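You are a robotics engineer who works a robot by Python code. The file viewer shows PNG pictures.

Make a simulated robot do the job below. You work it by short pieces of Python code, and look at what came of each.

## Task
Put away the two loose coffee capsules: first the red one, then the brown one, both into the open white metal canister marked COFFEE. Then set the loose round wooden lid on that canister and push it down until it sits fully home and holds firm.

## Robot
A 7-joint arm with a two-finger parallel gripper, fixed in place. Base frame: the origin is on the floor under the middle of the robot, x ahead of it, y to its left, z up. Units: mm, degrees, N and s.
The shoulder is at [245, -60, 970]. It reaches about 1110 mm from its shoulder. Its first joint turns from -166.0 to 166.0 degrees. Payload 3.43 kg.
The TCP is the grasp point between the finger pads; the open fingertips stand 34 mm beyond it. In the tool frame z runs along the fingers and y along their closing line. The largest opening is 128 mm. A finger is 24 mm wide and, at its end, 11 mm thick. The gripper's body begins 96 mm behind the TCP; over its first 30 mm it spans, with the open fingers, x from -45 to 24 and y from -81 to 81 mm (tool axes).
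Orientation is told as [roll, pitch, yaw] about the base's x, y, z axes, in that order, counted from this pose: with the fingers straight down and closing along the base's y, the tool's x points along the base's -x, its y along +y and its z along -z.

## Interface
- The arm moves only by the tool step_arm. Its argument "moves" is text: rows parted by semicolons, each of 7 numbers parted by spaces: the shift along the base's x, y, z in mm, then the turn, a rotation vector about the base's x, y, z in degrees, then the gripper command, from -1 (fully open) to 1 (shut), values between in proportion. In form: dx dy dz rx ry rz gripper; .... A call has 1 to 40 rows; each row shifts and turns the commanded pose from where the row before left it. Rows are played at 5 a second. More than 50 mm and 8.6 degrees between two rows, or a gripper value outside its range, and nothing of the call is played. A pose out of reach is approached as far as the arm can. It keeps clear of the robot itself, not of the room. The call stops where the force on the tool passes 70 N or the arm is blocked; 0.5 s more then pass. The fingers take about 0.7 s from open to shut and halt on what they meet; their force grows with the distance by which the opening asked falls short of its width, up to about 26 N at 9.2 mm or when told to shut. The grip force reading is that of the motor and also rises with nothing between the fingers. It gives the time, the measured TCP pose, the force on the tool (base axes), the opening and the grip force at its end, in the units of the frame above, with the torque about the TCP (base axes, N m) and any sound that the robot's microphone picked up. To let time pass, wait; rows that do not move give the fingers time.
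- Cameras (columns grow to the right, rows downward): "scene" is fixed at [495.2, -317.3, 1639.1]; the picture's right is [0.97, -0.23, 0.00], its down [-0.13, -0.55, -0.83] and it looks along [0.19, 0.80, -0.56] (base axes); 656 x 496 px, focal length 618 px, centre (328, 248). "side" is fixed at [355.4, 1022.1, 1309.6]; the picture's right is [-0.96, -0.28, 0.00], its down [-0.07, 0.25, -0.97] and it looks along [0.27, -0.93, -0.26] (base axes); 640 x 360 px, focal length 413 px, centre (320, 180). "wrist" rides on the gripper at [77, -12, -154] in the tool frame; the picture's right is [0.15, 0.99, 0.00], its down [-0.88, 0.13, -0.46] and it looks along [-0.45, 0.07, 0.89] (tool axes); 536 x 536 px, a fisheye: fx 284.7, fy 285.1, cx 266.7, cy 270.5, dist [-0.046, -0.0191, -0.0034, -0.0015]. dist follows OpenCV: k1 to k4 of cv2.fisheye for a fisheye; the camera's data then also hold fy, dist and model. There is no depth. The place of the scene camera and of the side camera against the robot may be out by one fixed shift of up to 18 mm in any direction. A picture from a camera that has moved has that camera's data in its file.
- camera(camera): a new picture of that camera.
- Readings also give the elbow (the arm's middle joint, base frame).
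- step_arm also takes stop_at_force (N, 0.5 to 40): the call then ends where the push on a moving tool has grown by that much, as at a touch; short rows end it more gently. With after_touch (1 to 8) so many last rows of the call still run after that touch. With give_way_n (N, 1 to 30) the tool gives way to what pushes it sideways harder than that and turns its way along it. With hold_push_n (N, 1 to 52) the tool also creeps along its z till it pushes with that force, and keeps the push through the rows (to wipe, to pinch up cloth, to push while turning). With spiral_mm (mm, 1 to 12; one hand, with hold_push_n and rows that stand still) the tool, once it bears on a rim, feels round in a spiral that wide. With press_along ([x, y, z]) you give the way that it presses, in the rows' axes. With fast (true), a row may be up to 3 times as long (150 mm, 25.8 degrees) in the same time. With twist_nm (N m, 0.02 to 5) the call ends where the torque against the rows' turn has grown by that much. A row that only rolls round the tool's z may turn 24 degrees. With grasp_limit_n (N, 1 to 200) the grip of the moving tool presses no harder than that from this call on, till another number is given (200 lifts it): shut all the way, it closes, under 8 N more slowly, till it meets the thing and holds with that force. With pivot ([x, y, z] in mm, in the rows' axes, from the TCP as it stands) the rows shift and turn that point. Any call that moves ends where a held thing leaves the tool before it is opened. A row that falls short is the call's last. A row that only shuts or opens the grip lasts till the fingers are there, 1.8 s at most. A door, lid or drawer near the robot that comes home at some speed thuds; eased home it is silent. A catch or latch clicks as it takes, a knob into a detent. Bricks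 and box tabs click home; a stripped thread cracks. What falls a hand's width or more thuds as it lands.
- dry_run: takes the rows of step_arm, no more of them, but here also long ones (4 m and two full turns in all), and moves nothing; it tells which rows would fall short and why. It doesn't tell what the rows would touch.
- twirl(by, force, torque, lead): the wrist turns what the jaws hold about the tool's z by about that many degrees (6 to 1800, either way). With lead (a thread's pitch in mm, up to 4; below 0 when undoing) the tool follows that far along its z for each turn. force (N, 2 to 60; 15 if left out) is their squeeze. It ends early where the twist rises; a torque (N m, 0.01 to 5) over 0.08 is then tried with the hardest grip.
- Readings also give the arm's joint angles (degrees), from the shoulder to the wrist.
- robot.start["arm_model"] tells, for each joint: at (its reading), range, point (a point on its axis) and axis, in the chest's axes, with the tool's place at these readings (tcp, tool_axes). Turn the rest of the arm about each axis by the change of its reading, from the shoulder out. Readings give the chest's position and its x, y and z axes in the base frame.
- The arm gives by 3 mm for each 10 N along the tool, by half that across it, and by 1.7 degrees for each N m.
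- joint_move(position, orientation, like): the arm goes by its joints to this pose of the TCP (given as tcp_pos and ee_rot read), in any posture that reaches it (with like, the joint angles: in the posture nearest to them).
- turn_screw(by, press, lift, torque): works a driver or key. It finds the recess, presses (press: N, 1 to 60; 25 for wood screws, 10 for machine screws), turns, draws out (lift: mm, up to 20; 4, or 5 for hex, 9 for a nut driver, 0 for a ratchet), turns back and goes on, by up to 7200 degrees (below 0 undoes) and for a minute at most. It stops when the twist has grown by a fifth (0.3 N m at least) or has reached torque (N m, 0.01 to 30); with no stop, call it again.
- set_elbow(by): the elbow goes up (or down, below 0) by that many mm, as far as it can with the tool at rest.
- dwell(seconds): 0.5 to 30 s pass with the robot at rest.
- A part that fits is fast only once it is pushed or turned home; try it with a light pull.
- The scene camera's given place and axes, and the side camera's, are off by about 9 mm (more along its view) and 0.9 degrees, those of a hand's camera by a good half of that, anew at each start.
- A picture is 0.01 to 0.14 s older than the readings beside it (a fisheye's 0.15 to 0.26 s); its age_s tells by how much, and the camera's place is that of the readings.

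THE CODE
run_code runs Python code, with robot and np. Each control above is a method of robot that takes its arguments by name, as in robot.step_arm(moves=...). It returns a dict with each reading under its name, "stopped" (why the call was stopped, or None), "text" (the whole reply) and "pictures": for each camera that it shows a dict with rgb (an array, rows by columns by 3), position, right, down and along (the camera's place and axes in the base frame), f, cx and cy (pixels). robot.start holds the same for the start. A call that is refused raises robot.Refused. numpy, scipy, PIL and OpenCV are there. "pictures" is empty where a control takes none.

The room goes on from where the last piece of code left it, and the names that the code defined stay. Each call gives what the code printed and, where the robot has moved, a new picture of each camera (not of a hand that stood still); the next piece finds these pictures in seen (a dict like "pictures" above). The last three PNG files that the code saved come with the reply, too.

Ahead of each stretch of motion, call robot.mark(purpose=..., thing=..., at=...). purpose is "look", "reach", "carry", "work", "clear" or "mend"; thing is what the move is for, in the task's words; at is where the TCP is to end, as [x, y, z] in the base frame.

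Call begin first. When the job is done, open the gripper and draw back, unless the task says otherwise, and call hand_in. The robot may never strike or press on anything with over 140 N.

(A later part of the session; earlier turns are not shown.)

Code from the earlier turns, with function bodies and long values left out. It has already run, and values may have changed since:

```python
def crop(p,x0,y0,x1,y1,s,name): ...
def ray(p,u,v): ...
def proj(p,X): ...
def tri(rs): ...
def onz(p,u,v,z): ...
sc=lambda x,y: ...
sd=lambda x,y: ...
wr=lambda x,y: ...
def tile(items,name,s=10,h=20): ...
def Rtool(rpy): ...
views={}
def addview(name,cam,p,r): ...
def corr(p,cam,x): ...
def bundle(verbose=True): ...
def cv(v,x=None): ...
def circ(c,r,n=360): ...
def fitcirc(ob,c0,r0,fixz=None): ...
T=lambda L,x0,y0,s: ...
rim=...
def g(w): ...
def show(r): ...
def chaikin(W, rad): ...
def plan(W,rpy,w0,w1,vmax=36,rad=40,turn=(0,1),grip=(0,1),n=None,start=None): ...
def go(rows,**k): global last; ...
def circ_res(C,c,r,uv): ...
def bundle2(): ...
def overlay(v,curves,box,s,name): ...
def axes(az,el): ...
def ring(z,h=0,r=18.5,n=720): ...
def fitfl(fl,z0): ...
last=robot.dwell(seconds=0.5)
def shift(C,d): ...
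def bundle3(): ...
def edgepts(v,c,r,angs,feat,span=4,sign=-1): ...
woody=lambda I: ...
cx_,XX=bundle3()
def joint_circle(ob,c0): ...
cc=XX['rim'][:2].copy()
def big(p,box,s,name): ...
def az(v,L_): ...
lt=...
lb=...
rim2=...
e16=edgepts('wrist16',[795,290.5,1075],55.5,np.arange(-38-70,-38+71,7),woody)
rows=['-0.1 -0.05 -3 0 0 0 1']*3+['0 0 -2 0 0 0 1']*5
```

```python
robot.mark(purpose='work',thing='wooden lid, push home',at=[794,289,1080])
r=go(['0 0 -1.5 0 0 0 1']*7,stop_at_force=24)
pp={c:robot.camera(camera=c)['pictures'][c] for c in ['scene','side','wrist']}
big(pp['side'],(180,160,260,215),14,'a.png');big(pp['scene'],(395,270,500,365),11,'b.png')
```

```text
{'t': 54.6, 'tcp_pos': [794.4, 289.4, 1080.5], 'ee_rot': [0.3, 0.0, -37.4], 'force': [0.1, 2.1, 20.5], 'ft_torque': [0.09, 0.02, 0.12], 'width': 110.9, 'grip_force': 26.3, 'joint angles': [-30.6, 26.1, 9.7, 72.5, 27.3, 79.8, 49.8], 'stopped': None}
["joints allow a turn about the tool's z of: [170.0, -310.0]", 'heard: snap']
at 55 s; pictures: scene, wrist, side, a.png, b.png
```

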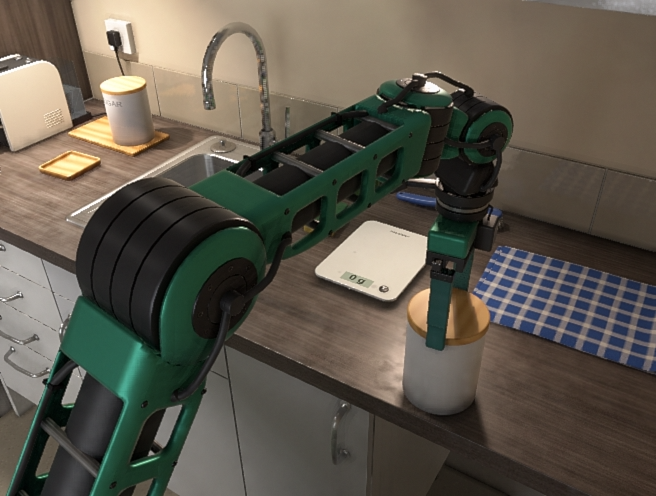

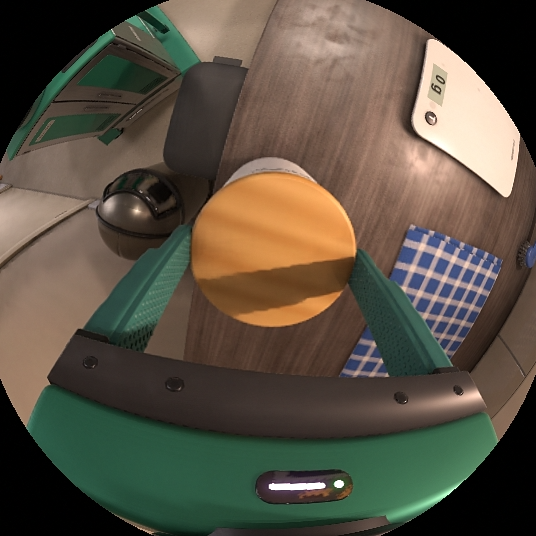

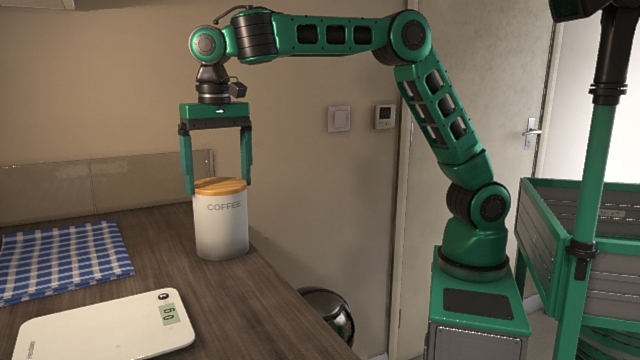

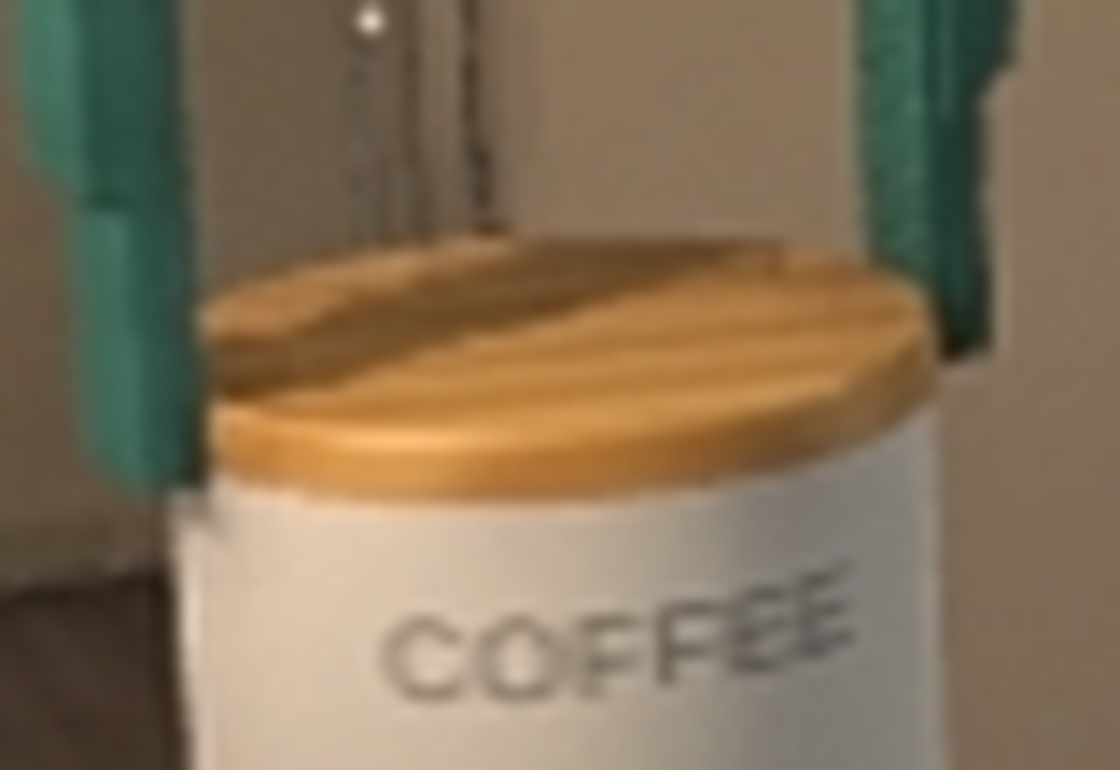

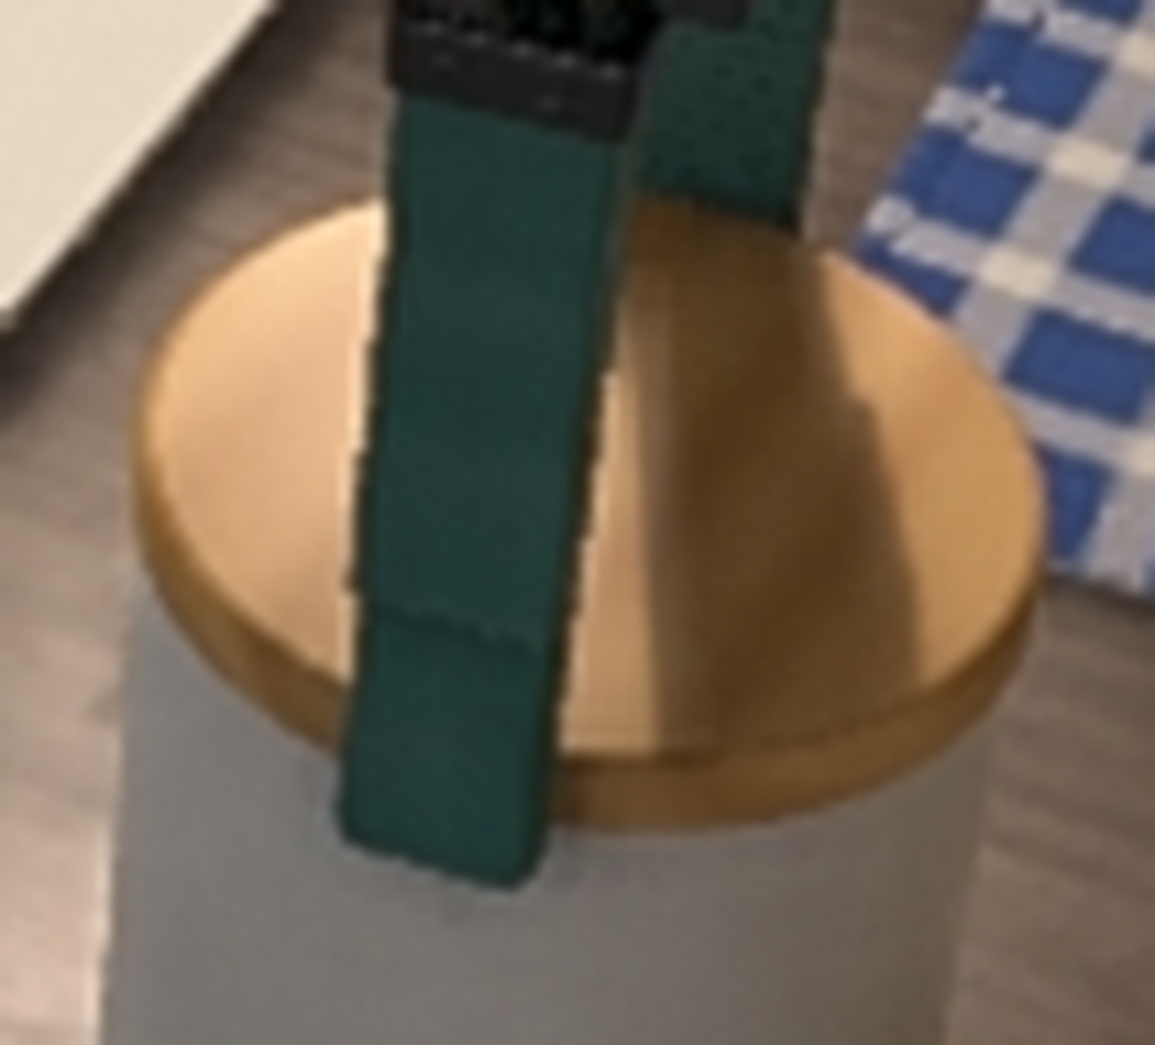

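```python
robot.mark(purpose='work',thing='wooden lid, check that it holds',at=[794.4,289.4,1082])
r=go(['0 0 3 0 0 0 1']*3+['0 0 2 0 0 0 1']+['0 0 0 0 0 0 1']*4)
pp={c:robot.camera(camera=c)['pictures'][c] for c in ['scene','side','wrist']}
big(pp['side'],(180,165,260,270),10,'a.png')
```

```text
{'t': 56.3, 'tcp_pos': [795.2, 288.2, 1082.0], 'ee_rot': [-0.2, 0.0, -37.6], 'force': [-0.5, 0.3, -2.0], 'ft_torque': [0.03, 0.0, 0.0], 'width': 110.8, 'grip_force': 26.7, 'joint angles': [-31.2, 26.1, 8.8, 72.2, 27.4, 80.5, 49.6], 'stopped': None}
['mean force: [0.02, -0.1, -1.89]', "joints allow a turn about the tool's z of: [170.0, -310.0]"]
at 56 s; pictures: scene, wrist, side, a.png
```

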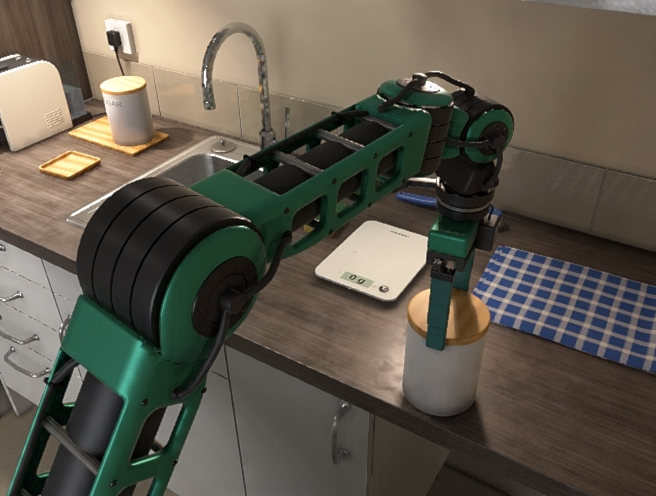

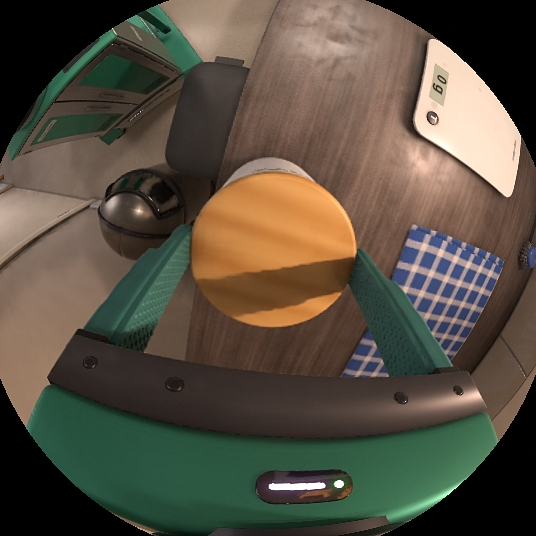

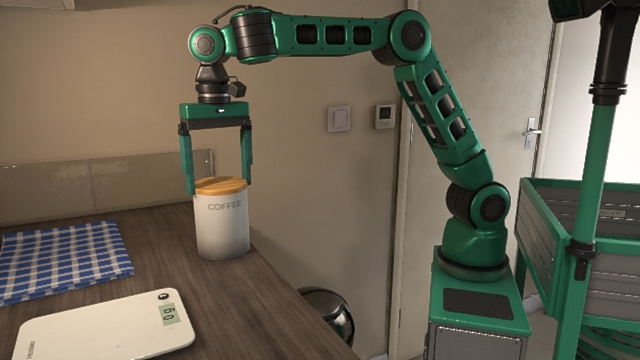

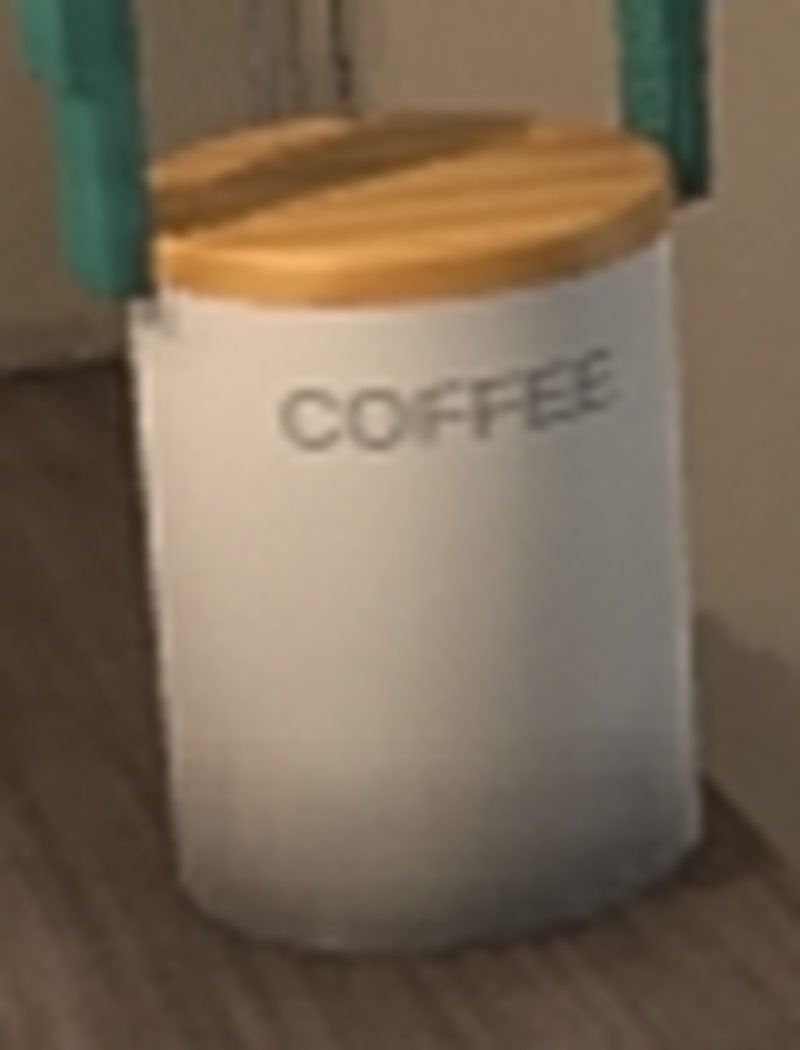

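```python
robot.mark(purpose='carry',thing='closed canister, back onto the counter',at=[795,288.5,1080.5])
r=go(['0 0 -1.5 0 0 0 1']*2+['0 0 -1 0 0 0 1']+['0 0 0 0 0 0 1']*2)
if last['force'][2]>-0.5:
    p=np.array(last['tcp_pos'])
    robot.mark(purpose='clear',thing='wooden lid',at=[p[0]-60,p[1]+30,1230])
    r=go(['0 0 0 0 0 0 -1'])
    if last['width']>125:
        rows,Q=plan([[p[0],p[1],1170],[p[0]-60,p[1]+30,1230]],[0,0,-37.6],128,128,rad=50,vmax=30)
        r=go(rows)
```

```text
{'t': 57.4, 'tcp_pos': [795.6, 288.3, 1081.9], 'ee_rot': [-0.1, 0.0, -37.6], 'force': [-2.5, -1.6, 5.2], 'ft_torque': [0.01, 0.02, -0.02], 'width': 110.8, 'grip_force': 25.3, 'joint angles': [-31.1, 26.2, 9.0, 72.1, 27.4, 80.5, 49.6], 'stopped': None}
['mean force: [-2.19, -1.72, 5.1]', "joints allow a turn about the tool's z of: [170.0, -310.0]"]
{'t': 58.5, 'tcp_pos': [795.4, 288.1, 1082.0], 'ee_rot': [-0.1, 0.0, -37.6], 'force': [0.1, 0.1, 0.2], 'ft_torque': [0.01, -0.04, 0.01], 'width': 127.6, 'grip_force': 0.0, 'joint angles': [-30.9, 26.1, 9.2, 72.3, 27.4, 80.4, 49.6], 'stopped': None}
['mean force: [-0.5, -0.1, 0.28]', "joints allow a turn about the tool's z of: [170.0, -310.0]"]
{'t': 60.9, 'tcp_pos': [735.7, 320.2, 1225.5], 'ee_rot': [-0.1, 0.1, -37.6], 'force': [0.6, 0.8, -0.1], 'ft_torque': [-0.01, 0.02, 0.01], 'width': 127.6, 'grip_force': 0.1, 'joint angles': [-48.4, 24.3, -11.3, 55.2, 22.5, 101.4, 53.5], 'stopped': None}
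["joints allow a turn about the tool's z of: [150.0, -300.0]"]
at 61 s; pictures: scene, wrist, side
```

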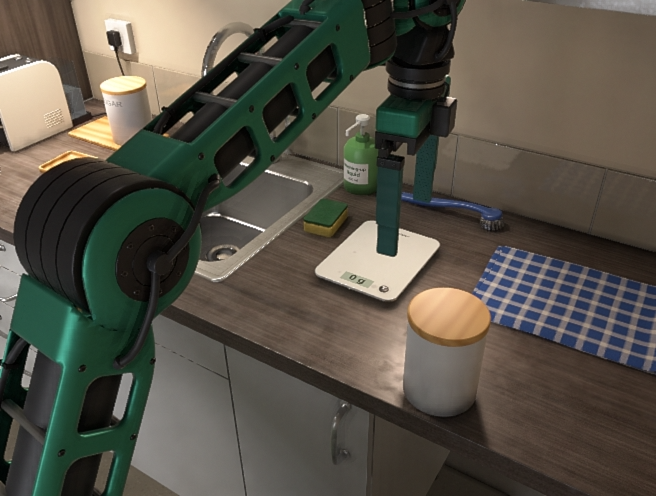

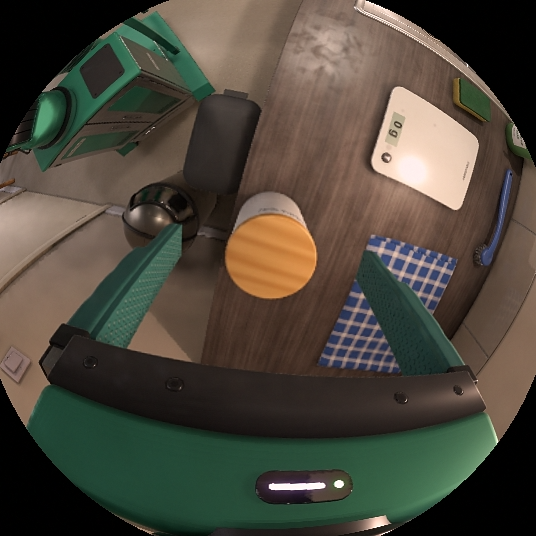

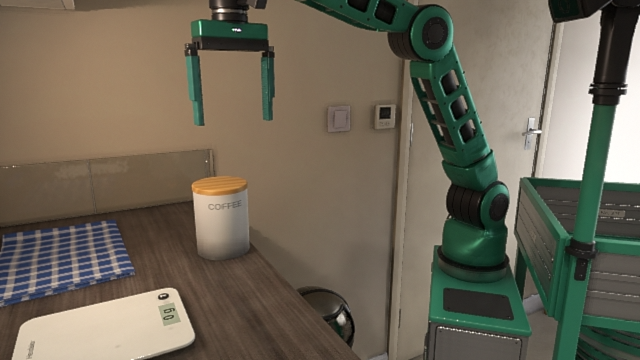

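```python
for c in seen: addview(c+'20',c,seen[c],last)
big(seen['side'],(180,165,260,270),9,'a.png');big(seen['scene'],(390,275,505,425),7,'b.png')
```

```text
at 61 s; pictures: a.png, b.png
```

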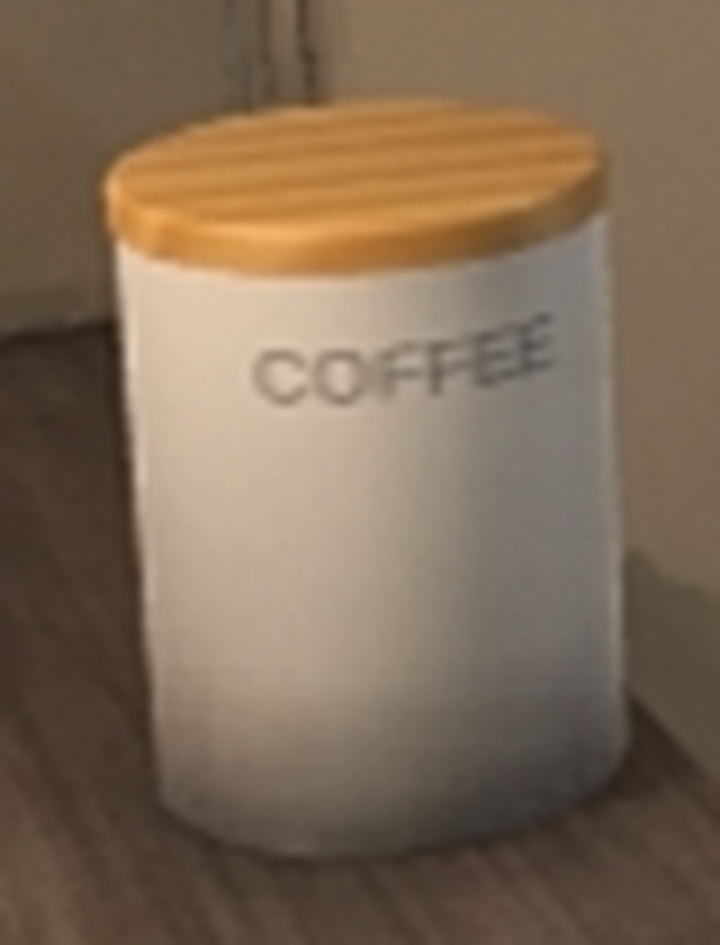

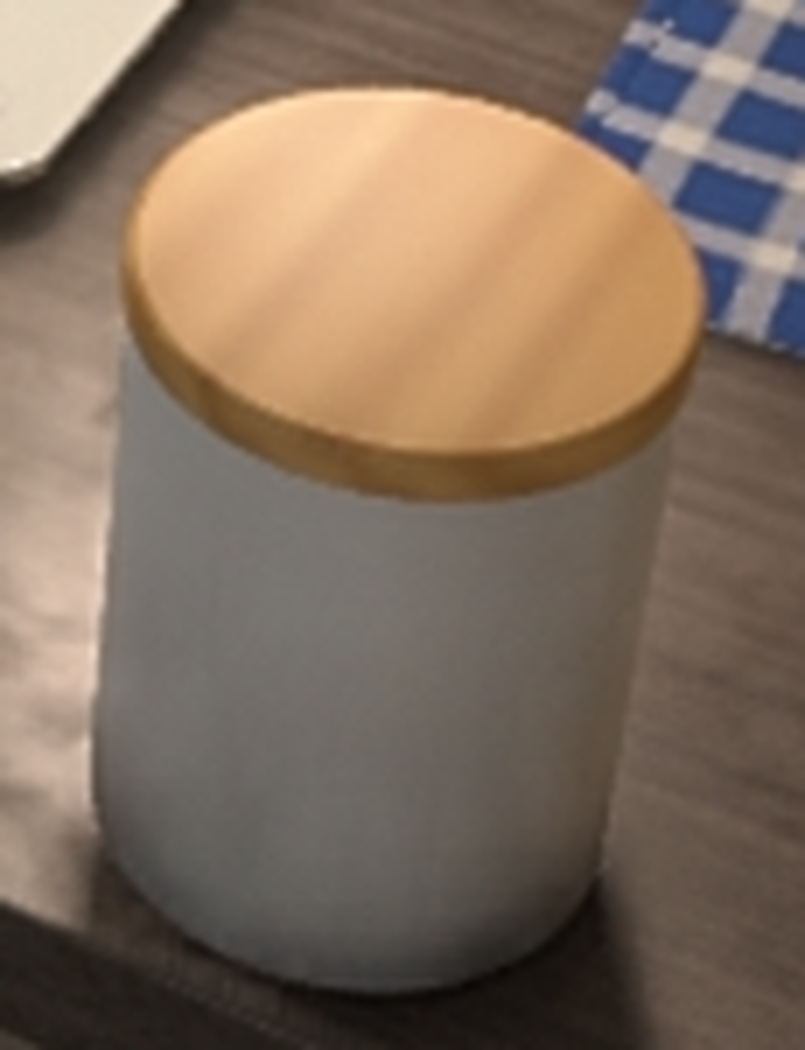

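Request:
hand_in()

```text
Handed in.
```

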